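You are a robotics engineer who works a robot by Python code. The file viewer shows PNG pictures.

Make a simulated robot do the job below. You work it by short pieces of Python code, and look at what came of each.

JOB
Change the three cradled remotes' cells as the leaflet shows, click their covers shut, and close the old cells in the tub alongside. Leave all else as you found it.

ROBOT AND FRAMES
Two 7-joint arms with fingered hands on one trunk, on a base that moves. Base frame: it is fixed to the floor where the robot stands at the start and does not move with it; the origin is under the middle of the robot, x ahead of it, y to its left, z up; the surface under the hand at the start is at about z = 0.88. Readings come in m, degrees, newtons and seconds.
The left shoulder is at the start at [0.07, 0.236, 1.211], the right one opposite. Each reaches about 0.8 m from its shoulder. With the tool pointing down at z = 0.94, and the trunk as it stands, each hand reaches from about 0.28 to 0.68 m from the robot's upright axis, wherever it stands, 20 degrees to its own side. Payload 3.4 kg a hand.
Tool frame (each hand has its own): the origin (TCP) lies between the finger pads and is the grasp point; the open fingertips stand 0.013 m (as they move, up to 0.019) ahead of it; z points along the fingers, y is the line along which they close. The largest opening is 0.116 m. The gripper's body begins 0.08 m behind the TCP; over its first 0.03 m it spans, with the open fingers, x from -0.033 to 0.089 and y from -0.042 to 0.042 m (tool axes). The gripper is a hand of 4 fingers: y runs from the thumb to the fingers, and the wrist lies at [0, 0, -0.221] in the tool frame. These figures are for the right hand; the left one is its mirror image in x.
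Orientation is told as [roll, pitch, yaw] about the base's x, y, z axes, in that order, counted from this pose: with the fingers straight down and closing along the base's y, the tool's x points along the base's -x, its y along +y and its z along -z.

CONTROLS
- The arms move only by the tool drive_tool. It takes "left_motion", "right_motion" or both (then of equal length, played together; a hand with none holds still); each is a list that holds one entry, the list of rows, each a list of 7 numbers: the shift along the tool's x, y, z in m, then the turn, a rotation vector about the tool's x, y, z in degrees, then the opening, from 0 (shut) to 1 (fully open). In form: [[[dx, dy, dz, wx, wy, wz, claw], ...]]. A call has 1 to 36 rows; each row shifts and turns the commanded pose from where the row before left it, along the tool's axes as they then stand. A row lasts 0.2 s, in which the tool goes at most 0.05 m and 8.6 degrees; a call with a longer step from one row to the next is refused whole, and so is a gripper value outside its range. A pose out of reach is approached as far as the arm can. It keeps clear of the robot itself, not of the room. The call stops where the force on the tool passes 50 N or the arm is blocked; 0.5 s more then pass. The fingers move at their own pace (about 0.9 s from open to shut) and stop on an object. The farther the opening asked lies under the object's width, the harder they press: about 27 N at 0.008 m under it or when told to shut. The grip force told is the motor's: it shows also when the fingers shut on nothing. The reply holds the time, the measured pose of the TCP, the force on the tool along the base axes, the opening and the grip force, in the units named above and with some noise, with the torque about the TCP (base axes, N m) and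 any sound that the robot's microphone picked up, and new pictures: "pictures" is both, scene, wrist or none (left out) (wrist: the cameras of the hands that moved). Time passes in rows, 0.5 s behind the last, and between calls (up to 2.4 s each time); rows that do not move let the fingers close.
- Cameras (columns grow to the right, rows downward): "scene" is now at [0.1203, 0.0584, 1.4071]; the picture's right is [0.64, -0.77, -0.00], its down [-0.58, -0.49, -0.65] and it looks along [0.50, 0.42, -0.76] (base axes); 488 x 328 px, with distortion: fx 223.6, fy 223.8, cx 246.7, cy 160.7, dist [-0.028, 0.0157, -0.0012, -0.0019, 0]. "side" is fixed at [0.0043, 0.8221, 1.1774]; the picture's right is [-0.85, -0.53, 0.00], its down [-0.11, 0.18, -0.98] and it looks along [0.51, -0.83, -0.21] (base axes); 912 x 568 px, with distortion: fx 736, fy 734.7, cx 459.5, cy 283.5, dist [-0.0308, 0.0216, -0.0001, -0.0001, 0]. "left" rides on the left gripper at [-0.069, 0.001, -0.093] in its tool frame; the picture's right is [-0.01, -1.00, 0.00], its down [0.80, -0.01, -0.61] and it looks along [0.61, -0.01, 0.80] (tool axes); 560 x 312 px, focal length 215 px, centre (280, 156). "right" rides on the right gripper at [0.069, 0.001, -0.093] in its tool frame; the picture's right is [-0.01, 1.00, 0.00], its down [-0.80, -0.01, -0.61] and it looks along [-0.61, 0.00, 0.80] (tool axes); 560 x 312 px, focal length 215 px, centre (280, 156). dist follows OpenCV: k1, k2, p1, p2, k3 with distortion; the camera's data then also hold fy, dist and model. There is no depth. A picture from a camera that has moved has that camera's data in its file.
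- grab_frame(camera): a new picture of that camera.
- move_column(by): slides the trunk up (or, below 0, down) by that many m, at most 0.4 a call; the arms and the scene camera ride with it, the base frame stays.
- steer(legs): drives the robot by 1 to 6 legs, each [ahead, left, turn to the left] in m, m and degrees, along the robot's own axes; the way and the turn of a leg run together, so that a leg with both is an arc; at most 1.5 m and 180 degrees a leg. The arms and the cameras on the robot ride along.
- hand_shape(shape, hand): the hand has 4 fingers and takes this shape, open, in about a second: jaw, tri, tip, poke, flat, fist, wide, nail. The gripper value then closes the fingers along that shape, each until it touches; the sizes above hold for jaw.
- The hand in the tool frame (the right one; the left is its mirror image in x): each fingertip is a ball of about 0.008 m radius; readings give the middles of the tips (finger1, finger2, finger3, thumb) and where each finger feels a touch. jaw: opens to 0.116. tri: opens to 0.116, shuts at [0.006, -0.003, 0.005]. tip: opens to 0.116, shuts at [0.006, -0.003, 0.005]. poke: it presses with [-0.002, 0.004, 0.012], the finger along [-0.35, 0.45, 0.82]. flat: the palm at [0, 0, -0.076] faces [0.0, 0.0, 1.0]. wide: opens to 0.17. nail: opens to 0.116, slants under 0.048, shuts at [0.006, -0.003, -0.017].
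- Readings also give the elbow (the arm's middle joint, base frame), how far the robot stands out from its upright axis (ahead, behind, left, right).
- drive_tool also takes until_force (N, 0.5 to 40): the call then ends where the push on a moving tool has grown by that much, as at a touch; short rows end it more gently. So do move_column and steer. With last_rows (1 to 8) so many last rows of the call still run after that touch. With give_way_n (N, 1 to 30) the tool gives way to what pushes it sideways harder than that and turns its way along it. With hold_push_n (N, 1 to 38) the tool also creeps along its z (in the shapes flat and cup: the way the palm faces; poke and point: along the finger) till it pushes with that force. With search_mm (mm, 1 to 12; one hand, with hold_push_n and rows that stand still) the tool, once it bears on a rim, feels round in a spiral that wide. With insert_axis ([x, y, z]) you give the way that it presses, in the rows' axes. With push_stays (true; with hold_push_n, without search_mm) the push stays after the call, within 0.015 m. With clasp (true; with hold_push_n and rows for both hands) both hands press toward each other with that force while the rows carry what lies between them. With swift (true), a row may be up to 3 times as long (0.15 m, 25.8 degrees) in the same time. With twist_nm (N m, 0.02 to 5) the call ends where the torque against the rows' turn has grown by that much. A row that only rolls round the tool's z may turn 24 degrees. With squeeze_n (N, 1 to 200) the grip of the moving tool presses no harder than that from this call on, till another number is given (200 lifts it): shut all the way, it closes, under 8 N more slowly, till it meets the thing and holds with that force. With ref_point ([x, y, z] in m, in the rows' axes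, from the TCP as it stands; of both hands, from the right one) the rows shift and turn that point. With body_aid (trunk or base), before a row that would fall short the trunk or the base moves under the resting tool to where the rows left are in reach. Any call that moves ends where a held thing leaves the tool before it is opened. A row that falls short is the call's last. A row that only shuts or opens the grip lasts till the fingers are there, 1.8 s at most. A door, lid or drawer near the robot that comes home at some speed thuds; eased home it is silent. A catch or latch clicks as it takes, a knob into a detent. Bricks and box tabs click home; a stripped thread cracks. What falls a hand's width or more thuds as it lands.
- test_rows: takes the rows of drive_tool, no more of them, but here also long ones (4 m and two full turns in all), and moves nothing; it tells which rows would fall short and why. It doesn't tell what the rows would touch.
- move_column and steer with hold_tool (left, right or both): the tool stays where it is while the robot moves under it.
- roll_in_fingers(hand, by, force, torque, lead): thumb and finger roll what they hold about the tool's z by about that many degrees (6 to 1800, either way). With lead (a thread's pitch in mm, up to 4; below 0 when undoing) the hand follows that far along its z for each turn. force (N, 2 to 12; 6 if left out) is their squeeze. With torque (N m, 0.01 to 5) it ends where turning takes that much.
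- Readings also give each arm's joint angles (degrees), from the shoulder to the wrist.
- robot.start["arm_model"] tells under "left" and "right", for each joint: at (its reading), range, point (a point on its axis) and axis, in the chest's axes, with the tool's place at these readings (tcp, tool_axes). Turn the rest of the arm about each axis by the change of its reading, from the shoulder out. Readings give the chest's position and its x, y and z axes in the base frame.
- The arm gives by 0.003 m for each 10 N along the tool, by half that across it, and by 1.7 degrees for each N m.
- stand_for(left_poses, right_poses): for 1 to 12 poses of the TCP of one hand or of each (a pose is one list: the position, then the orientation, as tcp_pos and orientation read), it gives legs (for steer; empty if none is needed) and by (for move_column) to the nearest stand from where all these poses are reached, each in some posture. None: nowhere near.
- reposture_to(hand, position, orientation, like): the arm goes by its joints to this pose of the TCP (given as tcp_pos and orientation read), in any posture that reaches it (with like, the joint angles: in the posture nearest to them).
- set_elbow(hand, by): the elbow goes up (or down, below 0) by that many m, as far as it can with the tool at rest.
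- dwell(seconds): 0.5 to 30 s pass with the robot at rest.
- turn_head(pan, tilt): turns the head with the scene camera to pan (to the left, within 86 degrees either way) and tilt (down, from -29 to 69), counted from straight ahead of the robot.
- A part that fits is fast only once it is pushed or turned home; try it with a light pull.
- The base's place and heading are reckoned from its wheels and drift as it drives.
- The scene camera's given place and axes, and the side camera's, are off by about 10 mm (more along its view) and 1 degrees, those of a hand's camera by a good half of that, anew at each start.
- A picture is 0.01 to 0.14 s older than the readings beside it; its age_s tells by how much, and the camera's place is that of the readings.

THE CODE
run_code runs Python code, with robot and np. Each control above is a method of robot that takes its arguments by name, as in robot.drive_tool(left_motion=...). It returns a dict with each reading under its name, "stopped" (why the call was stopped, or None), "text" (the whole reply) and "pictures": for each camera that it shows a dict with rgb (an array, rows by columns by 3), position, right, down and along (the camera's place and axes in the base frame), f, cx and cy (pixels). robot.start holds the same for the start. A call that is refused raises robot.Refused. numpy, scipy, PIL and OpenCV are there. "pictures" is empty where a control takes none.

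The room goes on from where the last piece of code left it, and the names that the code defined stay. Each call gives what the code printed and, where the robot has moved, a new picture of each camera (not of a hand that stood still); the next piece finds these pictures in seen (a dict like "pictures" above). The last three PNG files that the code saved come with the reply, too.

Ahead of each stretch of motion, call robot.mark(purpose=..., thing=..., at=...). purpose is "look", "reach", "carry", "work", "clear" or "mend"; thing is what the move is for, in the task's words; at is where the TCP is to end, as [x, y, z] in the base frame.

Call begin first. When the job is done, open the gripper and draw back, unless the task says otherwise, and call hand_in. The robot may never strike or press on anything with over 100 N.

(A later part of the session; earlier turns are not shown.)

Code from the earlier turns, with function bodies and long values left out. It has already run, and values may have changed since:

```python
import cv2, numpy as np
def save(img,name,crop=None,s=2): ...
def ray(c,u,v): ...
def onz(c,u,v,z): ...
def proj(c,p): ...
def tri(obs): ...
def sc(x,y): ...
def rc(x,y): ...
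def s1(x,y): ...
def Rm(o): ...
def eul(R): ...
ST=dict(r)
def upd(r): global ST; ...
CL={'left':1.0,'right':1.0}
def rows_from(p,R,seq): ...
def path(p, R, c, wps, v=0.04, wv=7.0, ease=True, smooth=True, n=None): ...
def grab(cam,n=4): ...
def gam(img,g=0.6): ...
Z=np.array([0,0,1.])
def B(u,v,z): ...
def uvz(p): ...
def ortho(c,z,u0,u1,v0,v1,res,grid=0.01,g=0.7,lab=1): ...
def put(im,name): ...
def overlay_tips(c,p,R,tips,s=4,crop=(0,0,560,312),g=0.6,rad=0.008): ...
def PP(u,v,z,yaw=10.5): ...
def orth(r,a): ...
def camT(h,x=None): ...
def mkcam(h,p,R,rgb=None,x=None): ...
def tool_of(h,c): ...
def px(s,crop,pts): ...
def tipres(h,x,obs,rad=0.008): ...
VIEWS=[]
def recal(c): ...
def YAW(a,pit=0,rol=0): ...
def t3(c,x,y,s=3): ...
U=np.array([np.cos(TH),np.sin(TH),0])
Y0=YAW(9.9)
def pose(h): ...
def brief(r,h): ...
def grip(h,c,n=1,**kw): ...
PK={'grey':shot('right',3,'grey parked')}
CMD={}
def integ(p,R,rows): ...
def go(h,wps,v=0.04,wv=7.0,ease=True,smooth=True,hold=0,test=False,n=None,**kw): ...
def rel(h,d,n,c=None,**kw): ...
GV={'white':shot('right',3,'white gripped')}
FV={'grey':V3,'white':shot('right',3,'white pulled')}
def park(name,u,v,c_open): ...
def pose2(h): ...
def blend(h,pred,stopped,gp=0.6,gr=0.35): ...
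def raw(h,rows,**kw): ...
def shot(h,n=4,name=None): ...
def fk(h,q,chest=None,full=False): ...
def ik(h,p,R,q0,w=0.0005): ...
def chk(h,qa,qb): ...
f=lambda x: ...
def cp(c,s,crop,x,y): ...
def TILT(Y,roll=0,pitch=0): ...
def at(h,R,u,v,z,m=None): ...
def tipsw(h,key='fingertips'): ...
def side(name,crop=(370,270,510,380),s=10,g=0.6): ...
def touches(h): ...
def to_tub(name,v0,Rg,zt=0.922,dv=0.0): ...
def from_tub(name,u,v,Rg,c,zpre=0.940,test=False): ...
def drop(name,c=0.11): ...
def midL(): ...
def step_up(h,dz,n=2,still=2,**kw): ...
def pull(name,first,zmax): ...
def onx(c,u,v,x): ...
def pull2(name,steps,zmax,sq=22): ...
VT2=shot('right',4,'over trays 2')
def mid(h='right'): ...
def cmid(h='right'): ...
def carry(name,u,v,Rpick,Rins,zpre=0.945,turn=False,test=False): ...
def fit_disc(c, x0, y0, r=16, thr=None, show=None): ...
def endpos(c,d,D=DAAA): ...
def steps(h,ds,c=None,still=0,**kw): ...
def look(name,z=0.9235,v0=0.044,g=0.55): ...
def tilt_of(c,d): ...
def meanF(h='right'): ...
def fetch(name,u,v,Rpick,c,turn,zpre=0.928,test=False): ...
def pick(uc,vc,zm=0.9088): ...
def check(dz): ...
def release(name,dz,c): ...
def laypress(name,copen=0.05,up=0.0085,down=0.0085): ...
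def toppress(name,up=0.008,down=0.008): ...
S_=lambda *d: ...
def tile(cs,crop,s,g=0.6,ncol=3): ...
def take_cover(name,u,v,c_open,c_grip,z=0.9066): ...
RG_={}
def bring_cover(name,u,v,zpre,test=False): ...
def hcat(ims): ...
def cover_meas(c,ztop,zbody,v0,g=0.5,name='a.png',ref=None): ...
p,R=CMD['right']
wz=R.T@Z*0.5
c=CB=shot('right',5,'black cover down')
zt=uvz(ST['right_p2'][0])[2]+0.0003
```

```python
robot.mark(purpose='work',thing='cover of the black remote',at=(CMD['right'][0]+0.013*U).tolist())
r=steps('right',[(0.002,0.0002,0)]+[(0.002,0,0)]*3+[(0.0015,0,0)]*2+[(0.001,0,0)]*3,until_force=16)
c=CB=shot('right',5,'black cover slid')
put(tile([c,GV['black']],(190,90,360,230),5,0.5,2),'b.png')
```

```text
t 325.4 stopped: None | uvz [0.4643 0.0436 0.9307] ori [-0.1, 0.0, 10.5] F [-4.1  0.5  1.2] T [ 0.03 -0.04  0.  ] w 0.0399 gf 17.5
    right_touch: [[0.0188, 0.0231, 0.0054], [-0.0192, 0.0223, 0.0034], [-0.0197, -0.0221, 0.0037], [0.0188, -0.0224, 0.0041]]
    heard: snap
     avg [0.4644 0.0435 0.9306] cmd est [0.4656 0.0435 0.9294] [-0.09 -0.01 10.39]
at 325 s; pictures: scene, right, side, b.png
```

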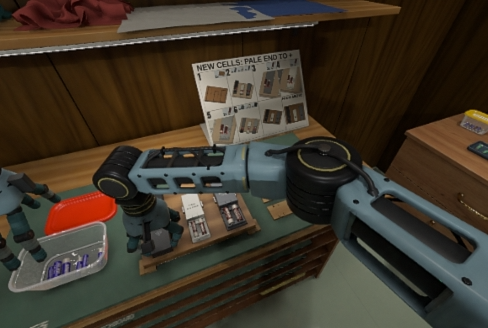

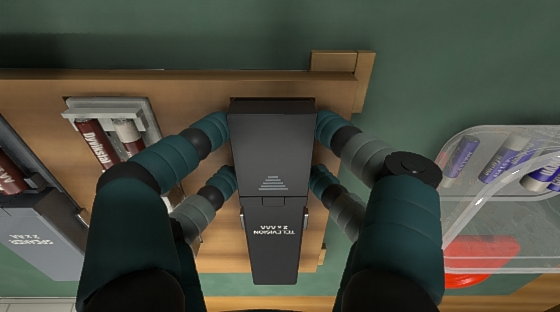

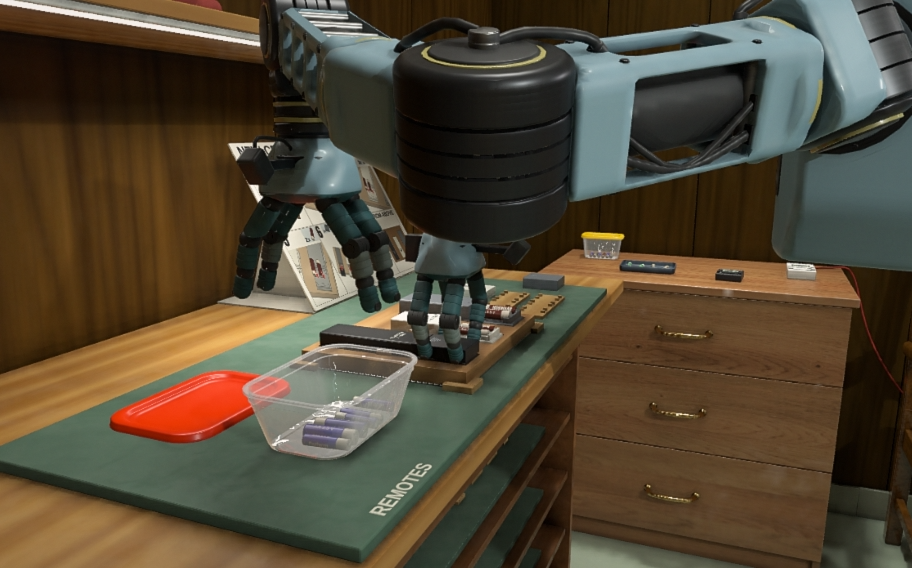

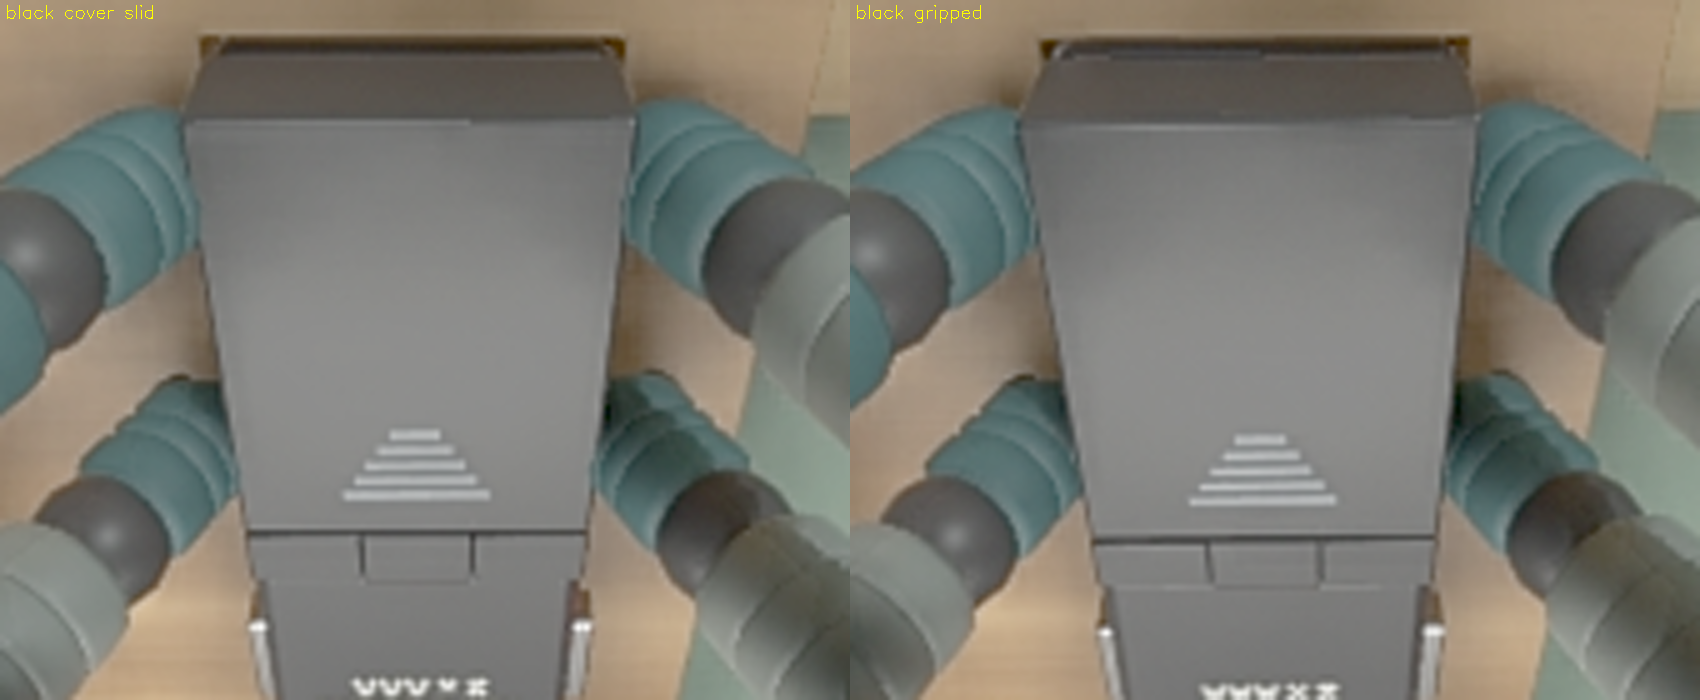

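```python
r=steps('right',[(-0.0012,0,0.0003),(-0.0006,0,0)],still=3); print(meanF())
```

```text
t 326.4 stopped: None | uvz [0.4642 0.0437 0.9307] ori [-0.1, -0.2, 10.4] F [-1.3 -0.9  1.8] T [ 0.01 -0.06  0.05] w 0.0399 gf 18.3
    right_touch: [[0.0189, 0.024, 0.0046], [-0.0191, 0.0226, 0.0043], [-0.0188, -0.0222, 0.0028], [0.0199, -0.022, 0.0036]]
     avg [0.4643 0.0436 0.9306] cmd est [0.464  0.0436 0.93  ] [-0.09 -0.05 10.39]
[-1.66 -0.99  2.12]
at 326 s; pictures: scene, side
```

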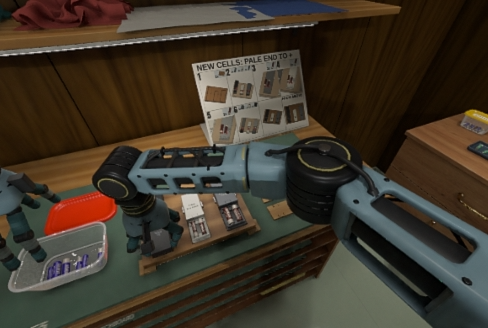

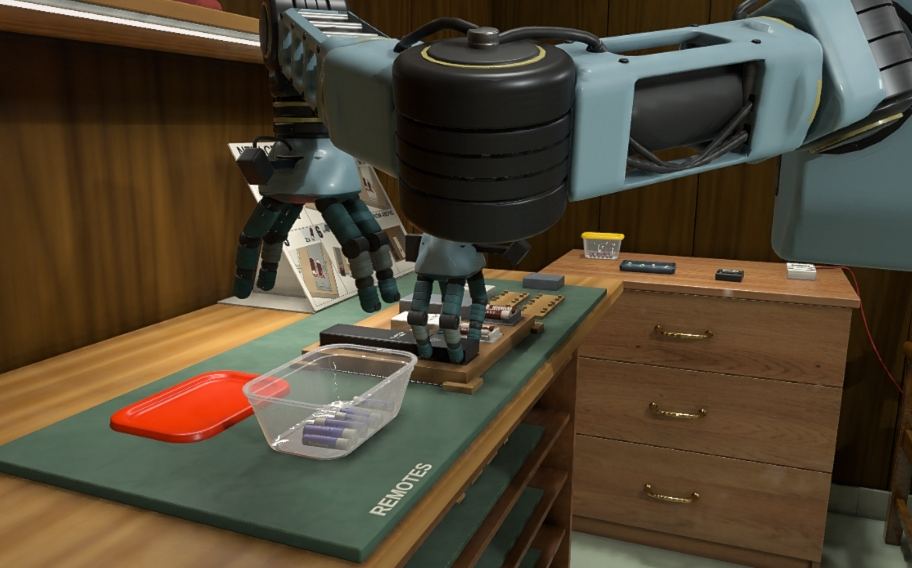

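```python
r=steps('right',[(-0.001,0,0)],still=3); print(meanF())
```

```text
t 327.3 stopped: None | uvz [0.464  0.0438 0.9306] ori [-0.1, -0.2, 10.4] F [2.5 1.1 2.3] T [-0.01 -0.05 -0.01] w 0.0398 gf 18.1
    right_touch: [[0.0192, 0.0236, 0.0038], [-0.019, 0.0226, 0.0039], [-0.019, -0.0215, 0.0038], [0.0182, -0.022, 0.0035]]
     avg [0.4642 0.0436 0.9303] cmd est [0.463  0.0436 0.93  ] [-0.09 -0.05 10.39]
[1.91 0.39 1.96]
at 327 s; pictures: scene, side
```

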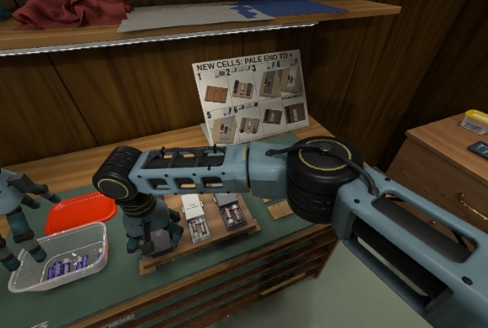

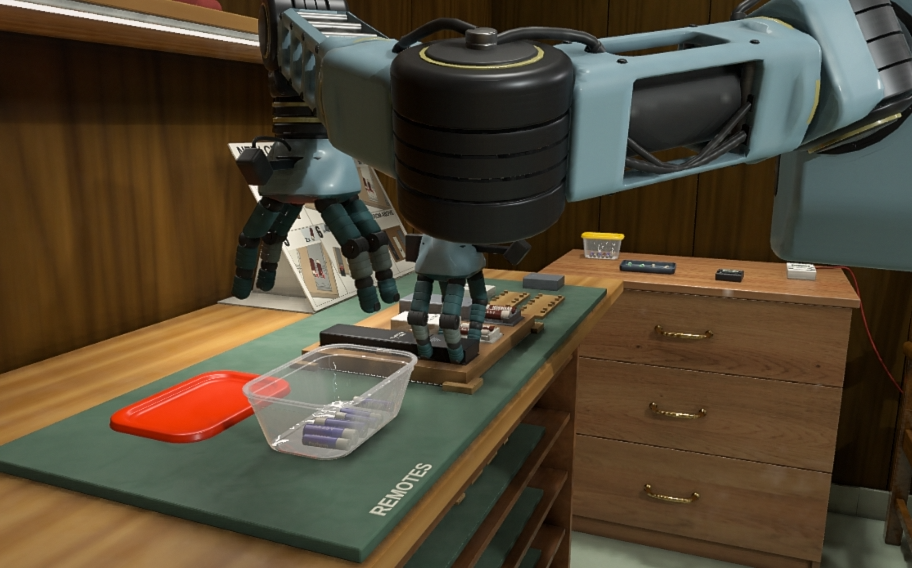

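```python
cc=[v for v in VIEWS if v['name']=='over black cover'][-1]
a=[ortho(x,0.908,0.535,0.625,-0.385,-0.305,0.00015,0.005,0.9,2) for x in (cc,PK['white'])]
b=[ortho(x,0.912,0.445,0.535,-0.50,-0.42,0.00015,0.005,0.7,2) for x in (VT2,PK['grey'])]
put(np.vstack([hcat(a)[:,:1066],hcat(b)[:,:1066]]),'a.png')
```

```text
at 327 s; pictures: a.png
```

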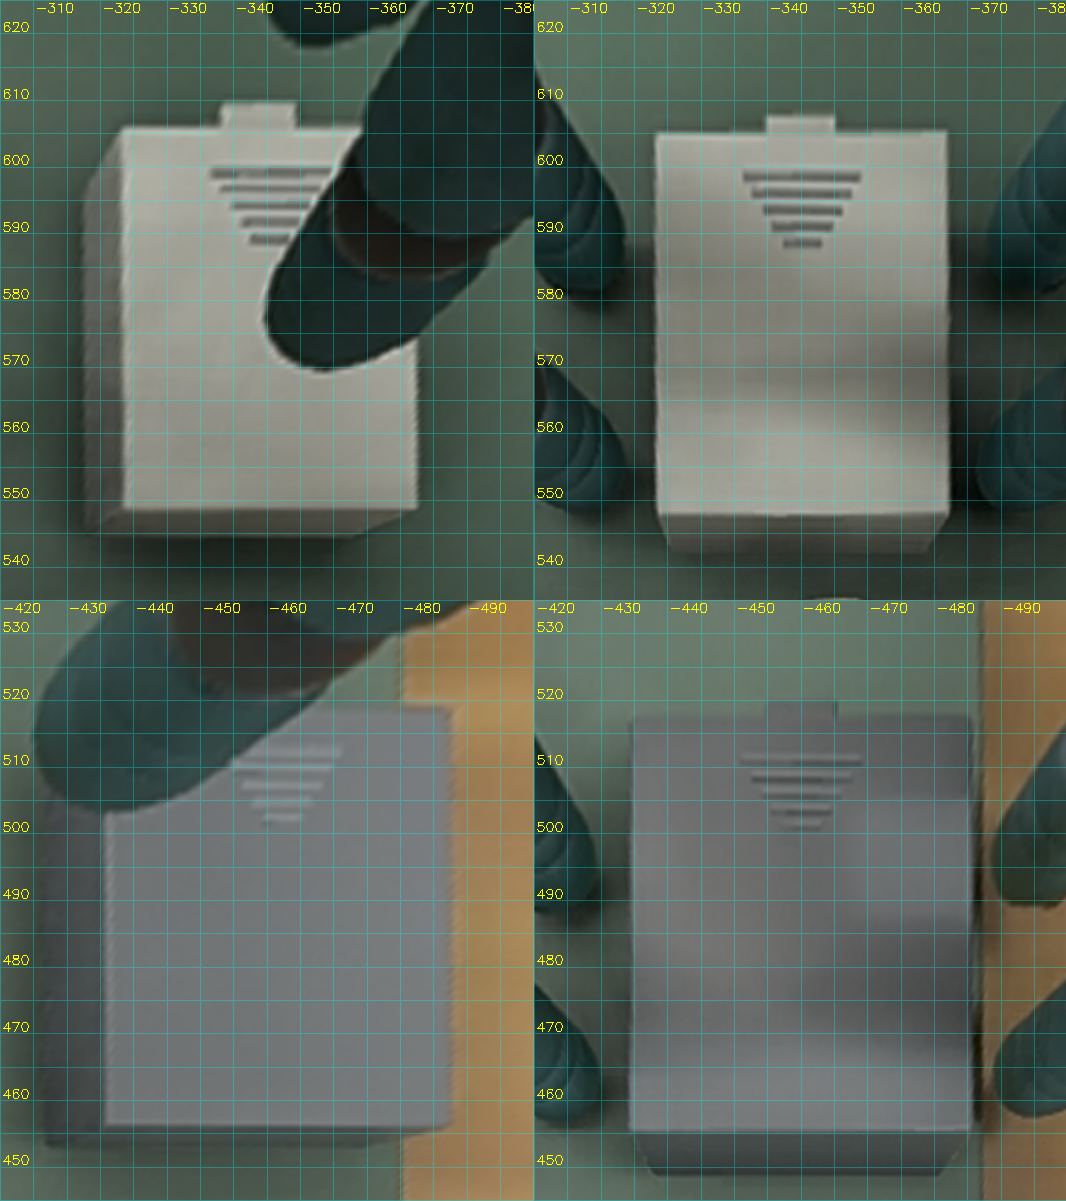

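```python
def next_cover(prev,name,u,v,c_prev_open,c_open,c_grip,z=0.9068):
    robot.mark(purpose='clear',thing='cover of the %s remote'%prev,at=(CMD['right'][0]+0.03*Z).tolist())
    r=grip('right',c_prev_open)
    if 'pop' in r['text']: return None
    p=uvz(CMD['right'][0])
    w=[(B(p[0],p[1],0.953),Y0,c_prev_open,0.018),(B(p[0]+0.008,p[1]-0.035,0.968),Y0,c_open,0.035),(B(u-0.01,v+0.035,0.962),Y0,c_open),(B(u,v,0.945),Y0,c_open,0.03),(B(u,v,0.925),Y0,c_open,0.016),(B(u,v,z),Y0,c_open,0.009)]
    t=go('right',w,v=0.042,test=True)
    if 'every row' not in t['text']: return None
    robot.mark(purpose='reach',thing='cover of the %s remote'%name,at=B(u,v,z).tolist())
    r=go('right',w,v=0.042)
    if r['stopped'] or np.linalg.norm(r['right_force'])>6: return None
    r=grip('right',c_grip,n=2,squeeze_n=18); touches('right')
    return shot('right',4,name+' regripped')
RG_['white']=next_cover('black','white',0.5772,-0.3452,0.49,0.49,0.28)
if RG_['white'] is not None: put(tile([RG_['white'],RG_['black'],FV['white']],(140,0,420,220),2.2,0.8),'a.png')
side('s.png',(380,290,520,380),7)
```

```text
t 328.3 stopped: None | uvz [0.462  0.0421 0.929 ] ori [-0.2, 0.1, 10.5] F [-0.3 -0.6 -0.5] T [ 0.01 -0.    0.01] w 0.0565 gf 0.0
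     avg [0.463  0.0422 0.9289] cmd est [0.463  0.0432 0.9298] [-0.1  -0.04 10.4 ]
16 rows every row is in reach
right fingertips at the last pose, as now bent (base frame): [[0.602, -0.208, 0.901], [0.64, -0.202, 0.901], [0.652, -0.273, 0.902], [0.615, -0.279, 0.902]]
t 333.1 stopped: None | uvz [ 0.5765 -0.347   0.9065] ori [-0.2, -0.1, 10.0] F [ 0.7  0.8 -0.2] T [-0.01  0.01 -0.02] w 0.0568 gf 0.1
     avg [ 0.5756 -0.3468  0.9065] cmd est [ 0.5761 -0.3463  0.9066] [-0.06 -0.    9.92]
t 334.3 stopped: None | uvz [ 0.5765 -0.3469  0.9065] ori [-0.2, -0.1, 10.0] F [-0.3 -0.2  0.7] T [ 0.   -0.04  0.01] w 0.0397 gf 17.8
    right_touch: [[0.019, 0.0223, 0.0052], [-0.0192, 0.0218, 0.0035], [-0.019, -0.0218, 0.0044], [0.0178, -0.0222, 0.004]]
     avg [ 0.5757 -0.3467  0.9065] cmd est [ 0.576  -0.3464  0.9066] [-0.07  0.    9.93]
   f1 touch [ 0.5566 -0.3244  0.9012] tip [ 0.5563 -0.3198  0.9019] rel mm [ 0.3 -4.6 -0.7]
   f2 touch [ 0.5948 -0.3249  0.9029] tip [ 0.5949 -0.3198  0.9024] rel mm [-0.1 -5.1  0.5]
   f3 touch [ 0.5947 -0.3685  0.9021] tip [ 0.5945 -0.3738  0.9029] rel mm [ 0.2  5.3 -0.8]
   th touch [ 0.5579 -0.3689  0.9025] tip [ 0.5571 -0.3736  0.9026] rel mm [ 0.8  4.7 -0.1]
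at 334 s; pictures: scene, right, side, a.png, s.png
```

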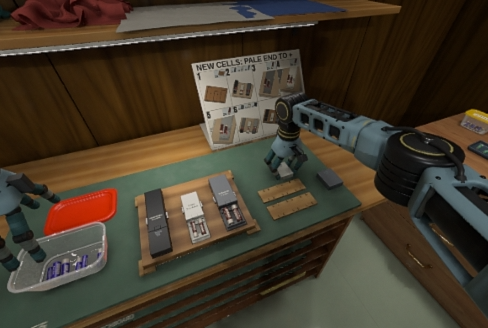

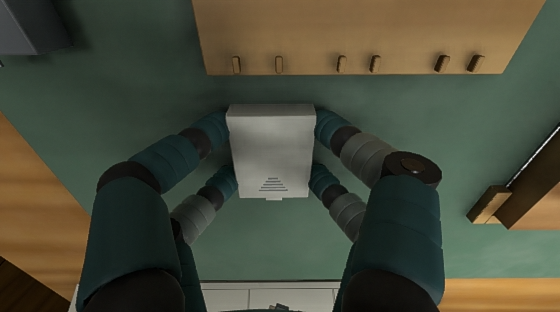

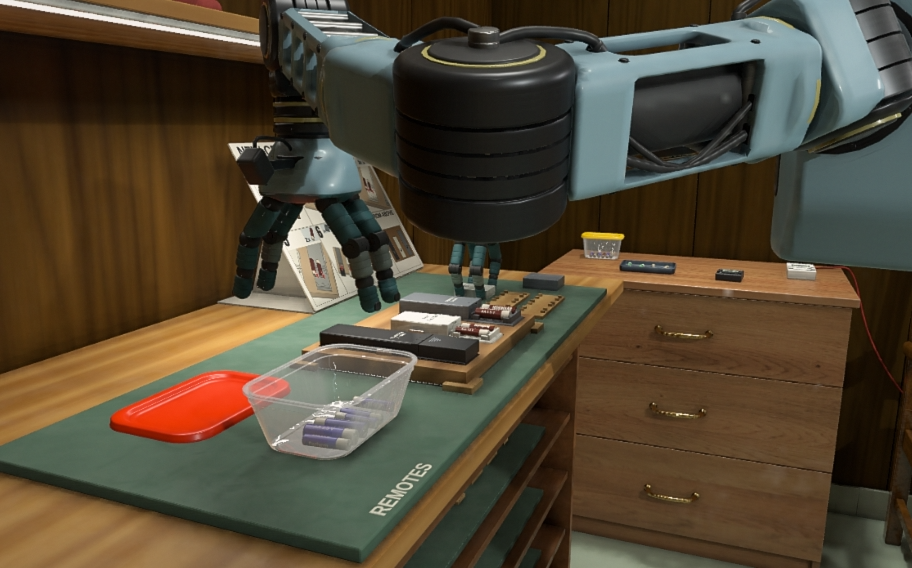

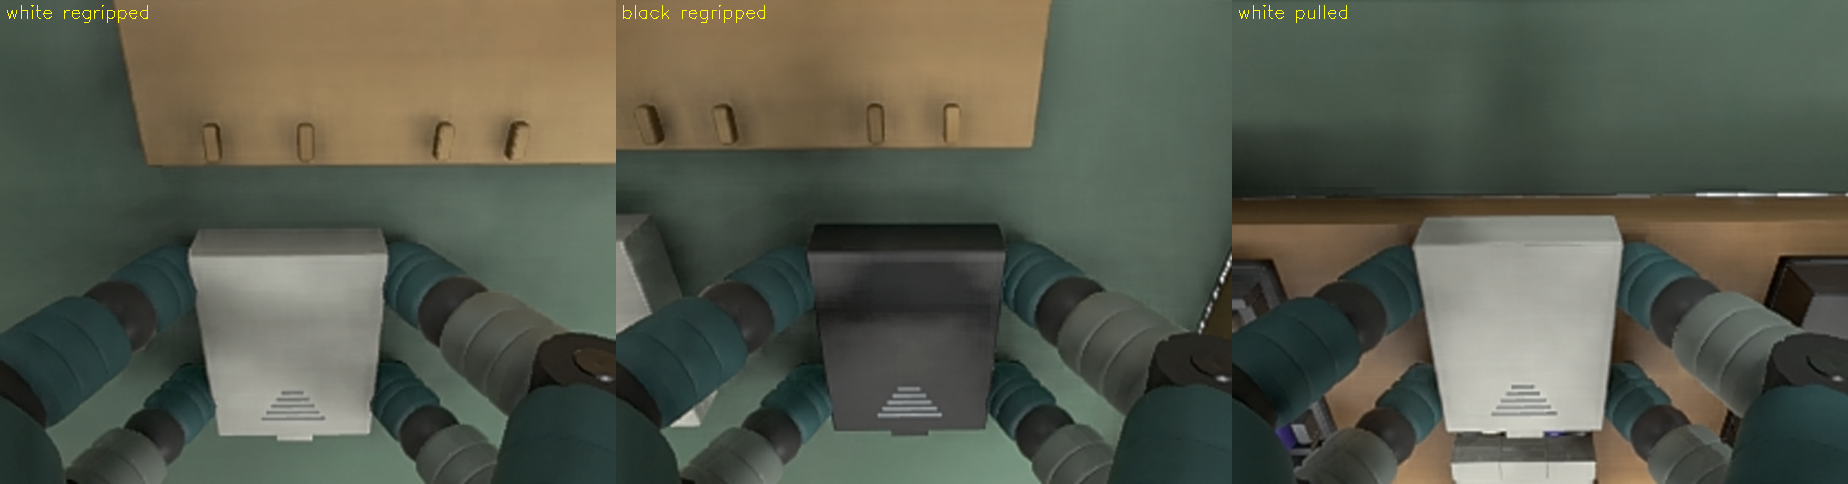

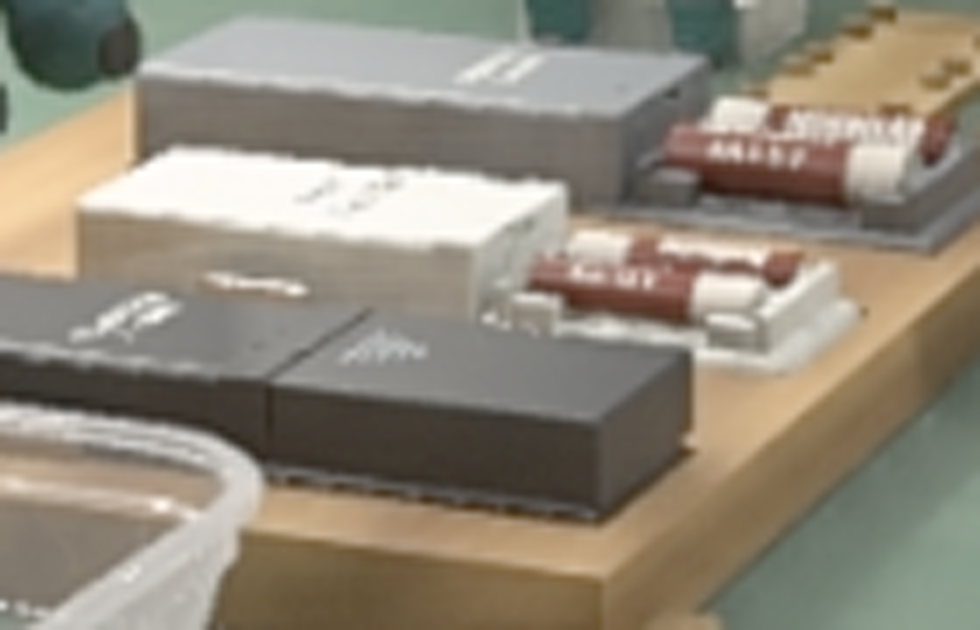

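```python
r=bring_cover('white',0.4502,-0.047,0.941)
c=CB=shot('right',5,'white cover over bay')
zt=uvz(ST['right_p2'][0])[2]+0.001
cover_meas(CB,zt,0.9315,-0.045,g=1.1)
```

```text
t 338.5 stopped: None | uvz [ 0.4518 -0.0448  0.9419] ori [0.0, 0.0, 9.8] F [ 0.6  0.6 -0.7] T [ 0.02 -0.    0.02] w 0.0397 gf 17.9
    right_touch: [[0.0195, 0.0223, 0.0055], [-0.0195, 0.0214, 0.0041], [-0.0192, -0.0219, 0.0032], [0.0182, -0.0219, 0.0037]]
     avg [ 0.4522 -0.0447  0.9417] cmd est [ 0.4516 -0.0454  0.9415] [0.02 0.03 9.86]
at 339 s; pictures: scene, right, side, a.png
```

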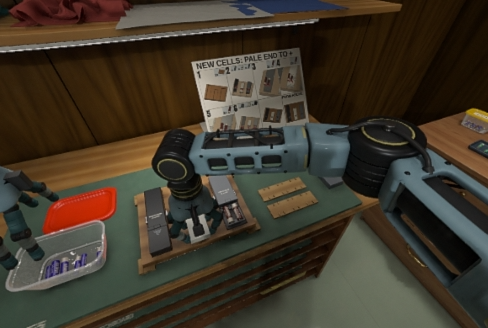

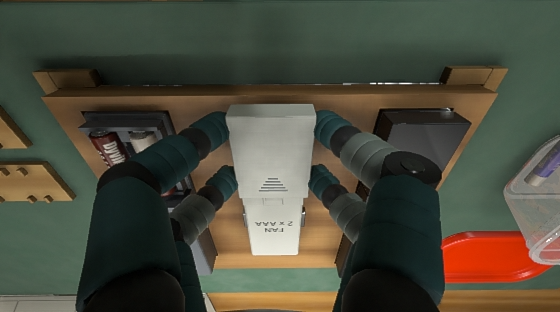

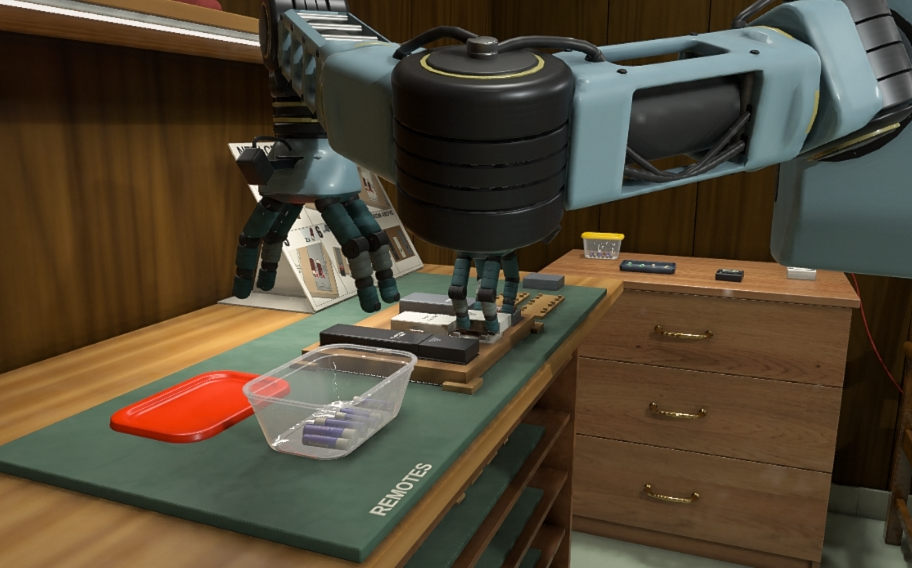

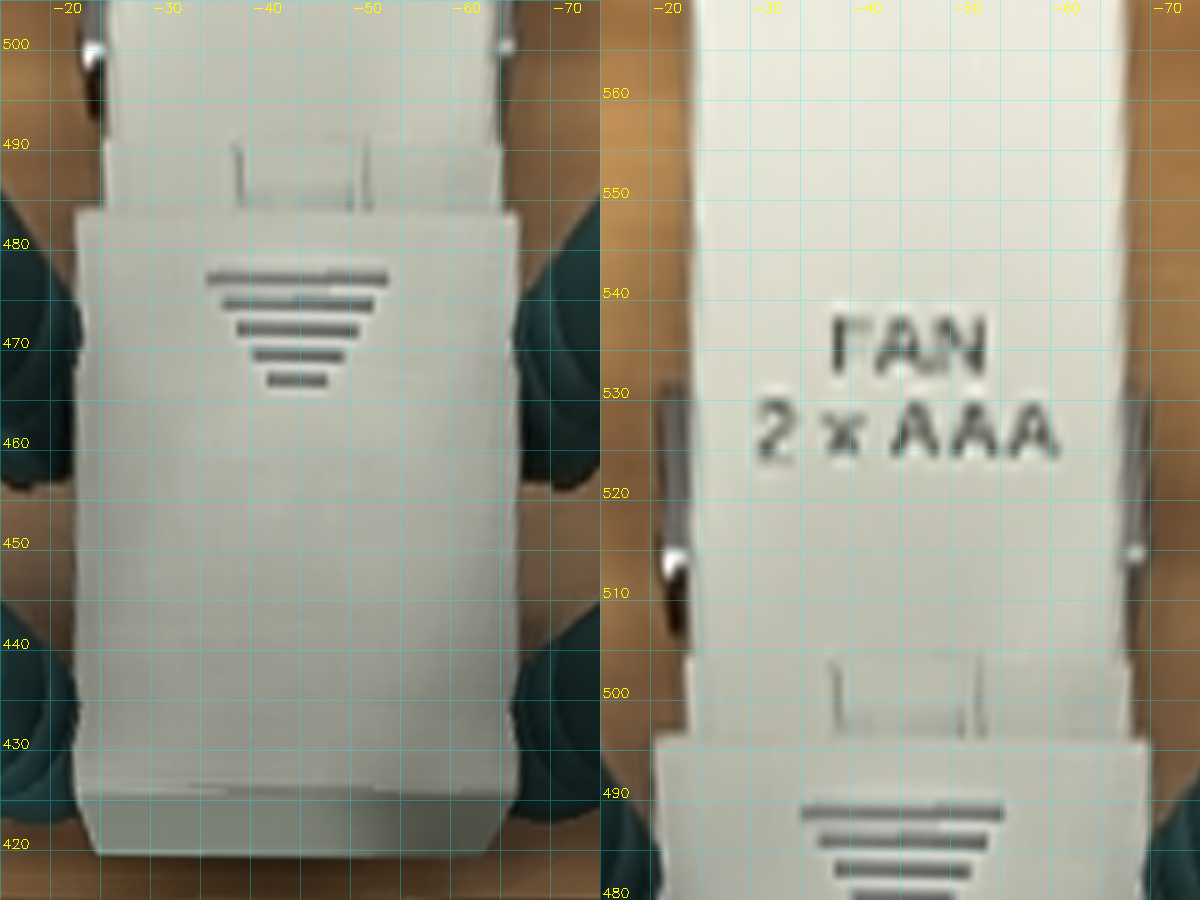

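```python
r=steps('right',[(0,-0.0005,-0.001)]+[(0,0,-0.002)]*4+[(0,0,-0.0014)]*3,until_force=3)
c=CB=shot('right',5,'white cover down')
zt=uvz(ST['right_p2'][0])[2]+0.001
cover_meas(CB,zt,0.9315,-0.045,g=1.1)
```

```text
t 340.1 stopped: stopped in row 5 (right hand): the force on the tool changed by as much as was asked; the commanded pose now lies on the row's line, as far along as the tool got | uvz [ 0.4511 -0.0444  0.9359] ori [0.0, 0.0, 9.9] F [-0.1  0.4  0.1] T [-0.01  0.02  0.02] w 0.0398 gf 17.7
    right_touch: [[0.019, 0.0218, 0.005], [-0.0197, 0.0223, 0.0033], [-0.0189, -0.0222, 0.004], [0.0176, -0.0218, 0.0041]]
    stopped in row 5 (right hand): the force on the tool changed by as much as was asked; the commanded pose now lies on the row's line, as far along as the tool got
     avg [ 0.4515 -0.0449  0.9364] cmd est [ 0.4515 -0.0449  0.9364] [0.02 0.02 9.87]
at 340 s; pictures: scene, right, side, a.png
```

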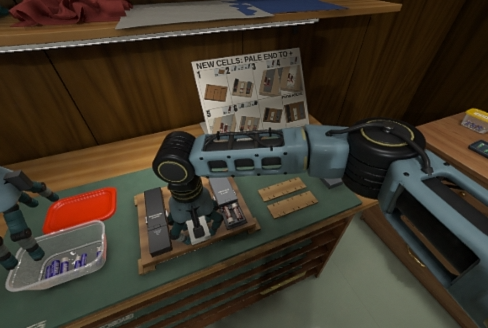

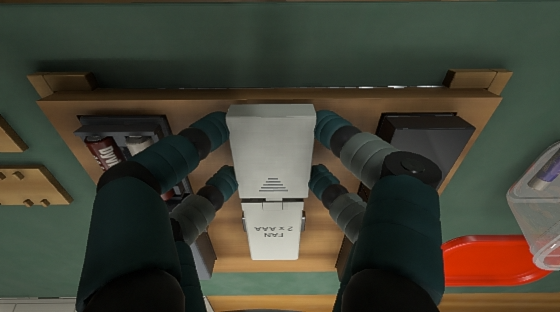

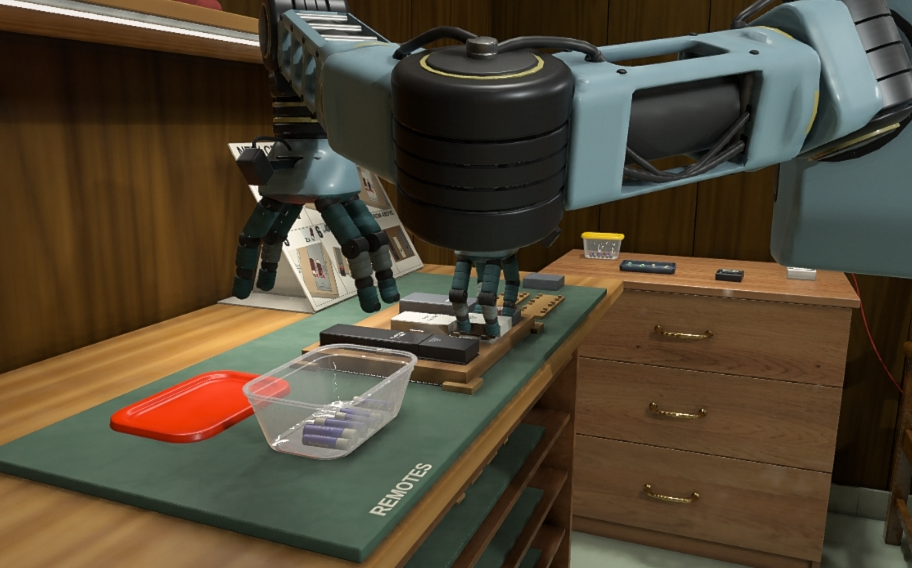

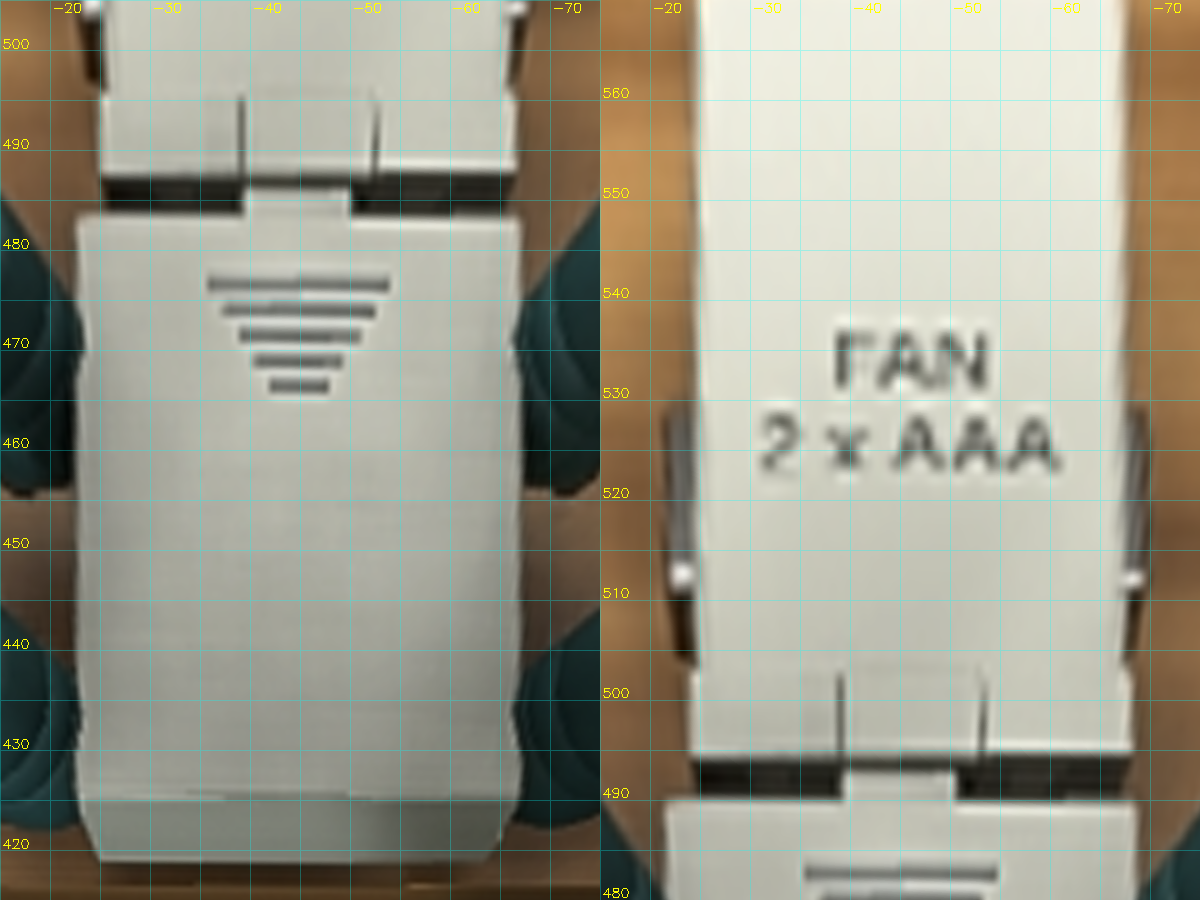

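```python
r=steps('right',[(0,-0.0013,0.0003)]+[(0,0,-0.0016)]*5,until_force=3)
c=CB=shot('right',5,'white cover down 2')
zt=uvz(ST['right_p2'][0])[2]+0.001
cover_meas(CB,zt,0.9315,-0.045,g=1.1)
```

```text
t 341.7 stopped: stopped in row 5 (right hand): the force on the tool changed by as much as was asked; the commanded pose now lies on the row's line, as far along as the tool got | uvz [ 0.4509 -0.047   0.934 ] ori [0.0, 0.0, 9.8] F [ 0.5 -0.1  0.8] T [0.03 0.   0.02] w 0.0398 gf 18.0
    right_touch: [[0.0193, 0.0224, 0.0046], [-0.0188, 0.0222, 0.0038], [-0.0189, -0.0223, 0.0034], [0.0177, -0.023, 0.0039]]
    stopped in row 5 (right hand): the force on the tool changed by as much as was asked; the commanded pose now lies on the row's line, as far along as the tool got
     avg [ 0.4505 -0.0474  0.9346] cmd est [ 0.4505 -0.0474  0.9346] [0.03 0.04 9.83]
at 342 s; pictures: scene, side, a.png
```

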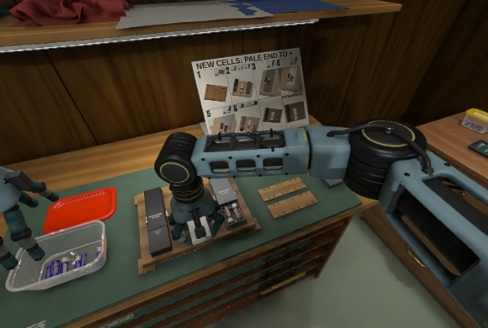

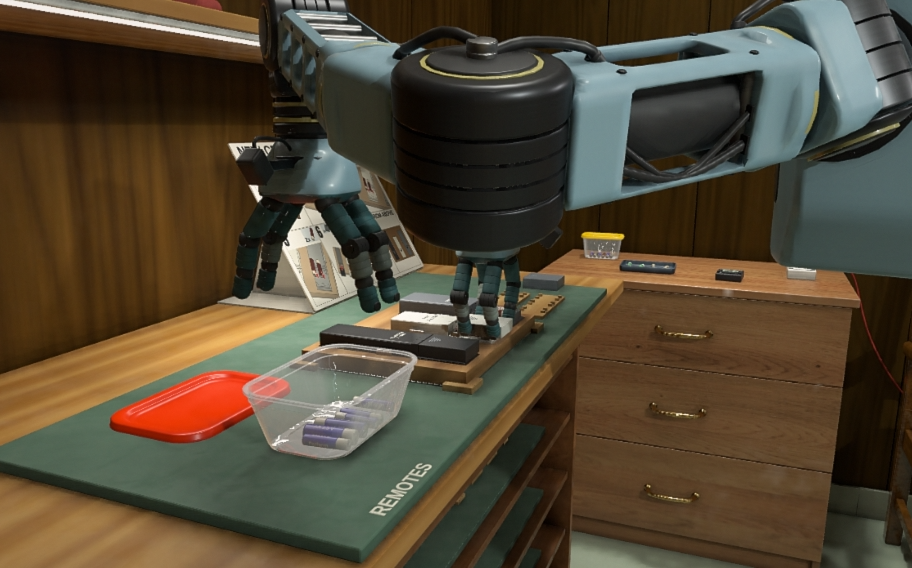

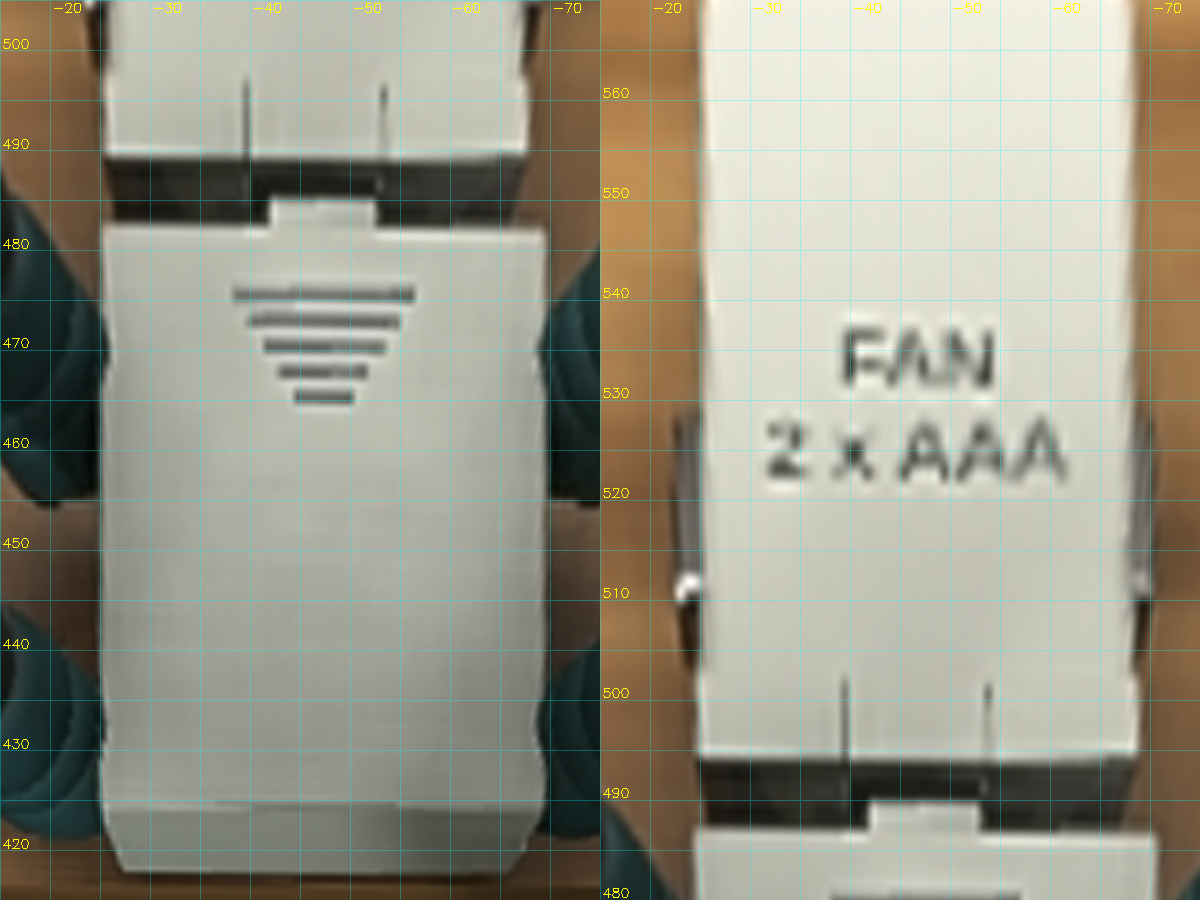

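```python
r=steps('right',[(0,0.0004,-0.0003)]*3+[(0,0,-0.001)]*2)
c=CB=shot('right',5,'white cover down 3')
zt=uvz(ST['right_p2'][0])[2]+0.001
cover_meas(CB,zt,0.9315,-0.045,g=1.1)
```

```text
t 343.0 stopped: None | uvz [ 0.4521 -0.0459  0.9311] ori [0.0, 0.1, 9.8] F [ 1.  -0.1  0.5] T [-0.01  0.01  0.06] w 0.0398 gf 17.8
    right_touch: [[0.0185, 0.0228, 0.005], [-0.0185, 0.0224, 0.0038], [-0.019, -0.0226, 0.0044], [0.0185, -0.0225, 0.0036]]
     avg [ 0.4518 -0.0462  0.9314] cmd est [ 0.451  -0.0462  0.9316] [0.03 0.08 9.83]
at 343 s; pictures: scene, right, side, a.png
```

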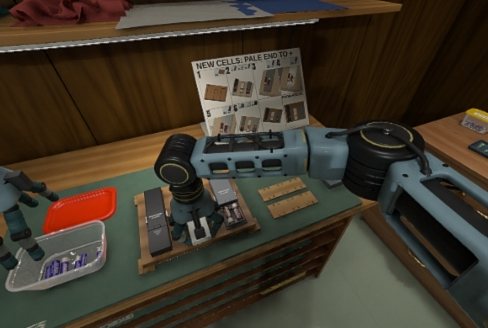

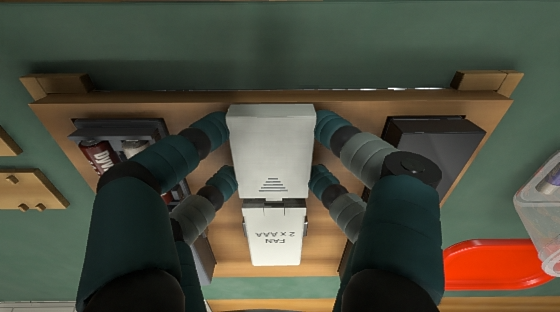

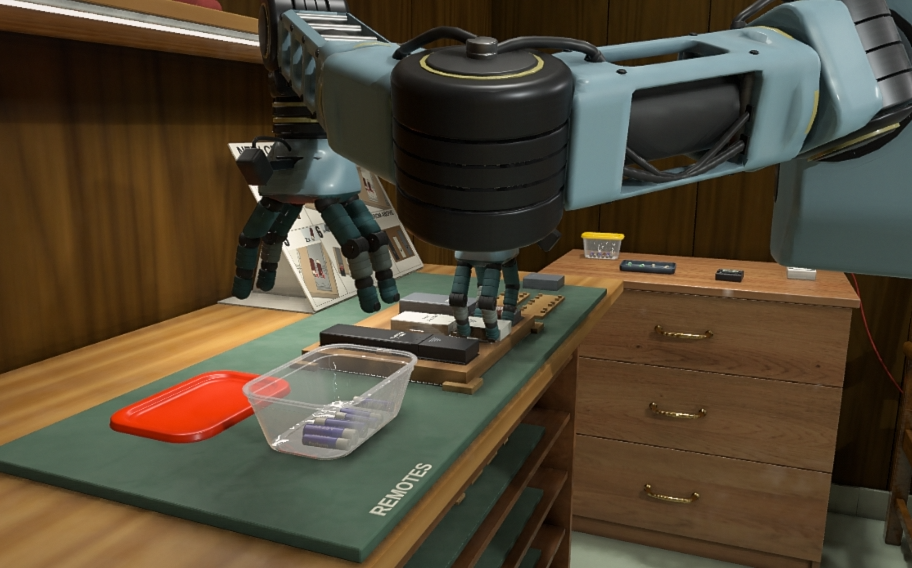

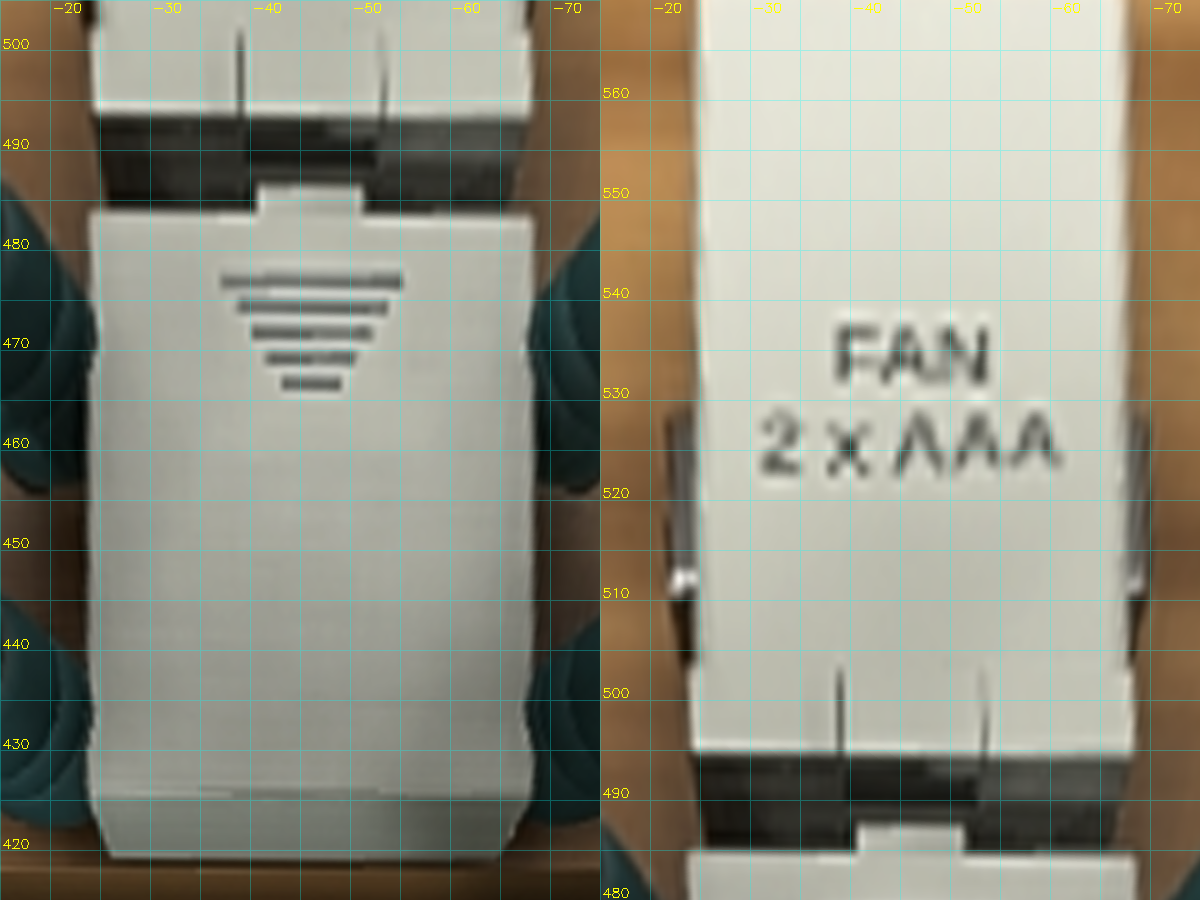

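```python
r=steps('right',[(0,0,-0.0014)]*2)
F=uvz(r['right_force'])
if F[2]<7:
    robot.mark(purpose='work',thing='cover of the white remote',at=(CMD['right'][0]+0.013*U).tolist())
    r=steps('right',[(0.002,0,0)]*4+[(0.0015,0,0)]*2+[(0.001,0,0)]*3,until_force=16)
c=CB=shot('right',5,'white cover slid')
put(tile([c,GV['white']],(190,90,360,230),5,1.0,2),'b.png')
```

```text
t 343.6 stopped: None | uvz [ 0.4514 -0.0452  0.9287] ori [0.0, 0.0, 9.9] F [-0.5 -0.9  2.1] T [0.02 0.01 0.02] w 0.0398 gf 17.9
    right_touch: [[0.0188, 0.022, 0.0049], [-0.0188, 0.0214, 0.0039], [-0.0186, -0.0219, 0.0041], [0.0181, -0.022, 0.0038]]
     avg [ 0.4512 -0.0461  0.9293] cmd est [ 0.4511 -0.0462  0.929 ] [0.04 0.09 9.84]
t 345.7 stopped: None | uvz [ 0.4625 -0.0458  0.9284] ori [0.0, 0.1, 9.9] F [-3.8  0.5  2.4] T [0.01 0.01 0.01] w 0.0398 gf 18.1
    right_touch: [[0.0192, 0.0229, 0.0051], [-0.0188, 0.0218, 0.0041], [-0.0193, -0.0221, 0.0042], [0.0195, -0.0219, 0.0034]]
    heard: snap
     avg [ 0.4629 -0.0458  0.929 ] cmd est [ 0.4651 -0.0462  0.929 ] [0.04 0.09 9.84]
at 346 s; pictures: scene, right, side, b.png
```

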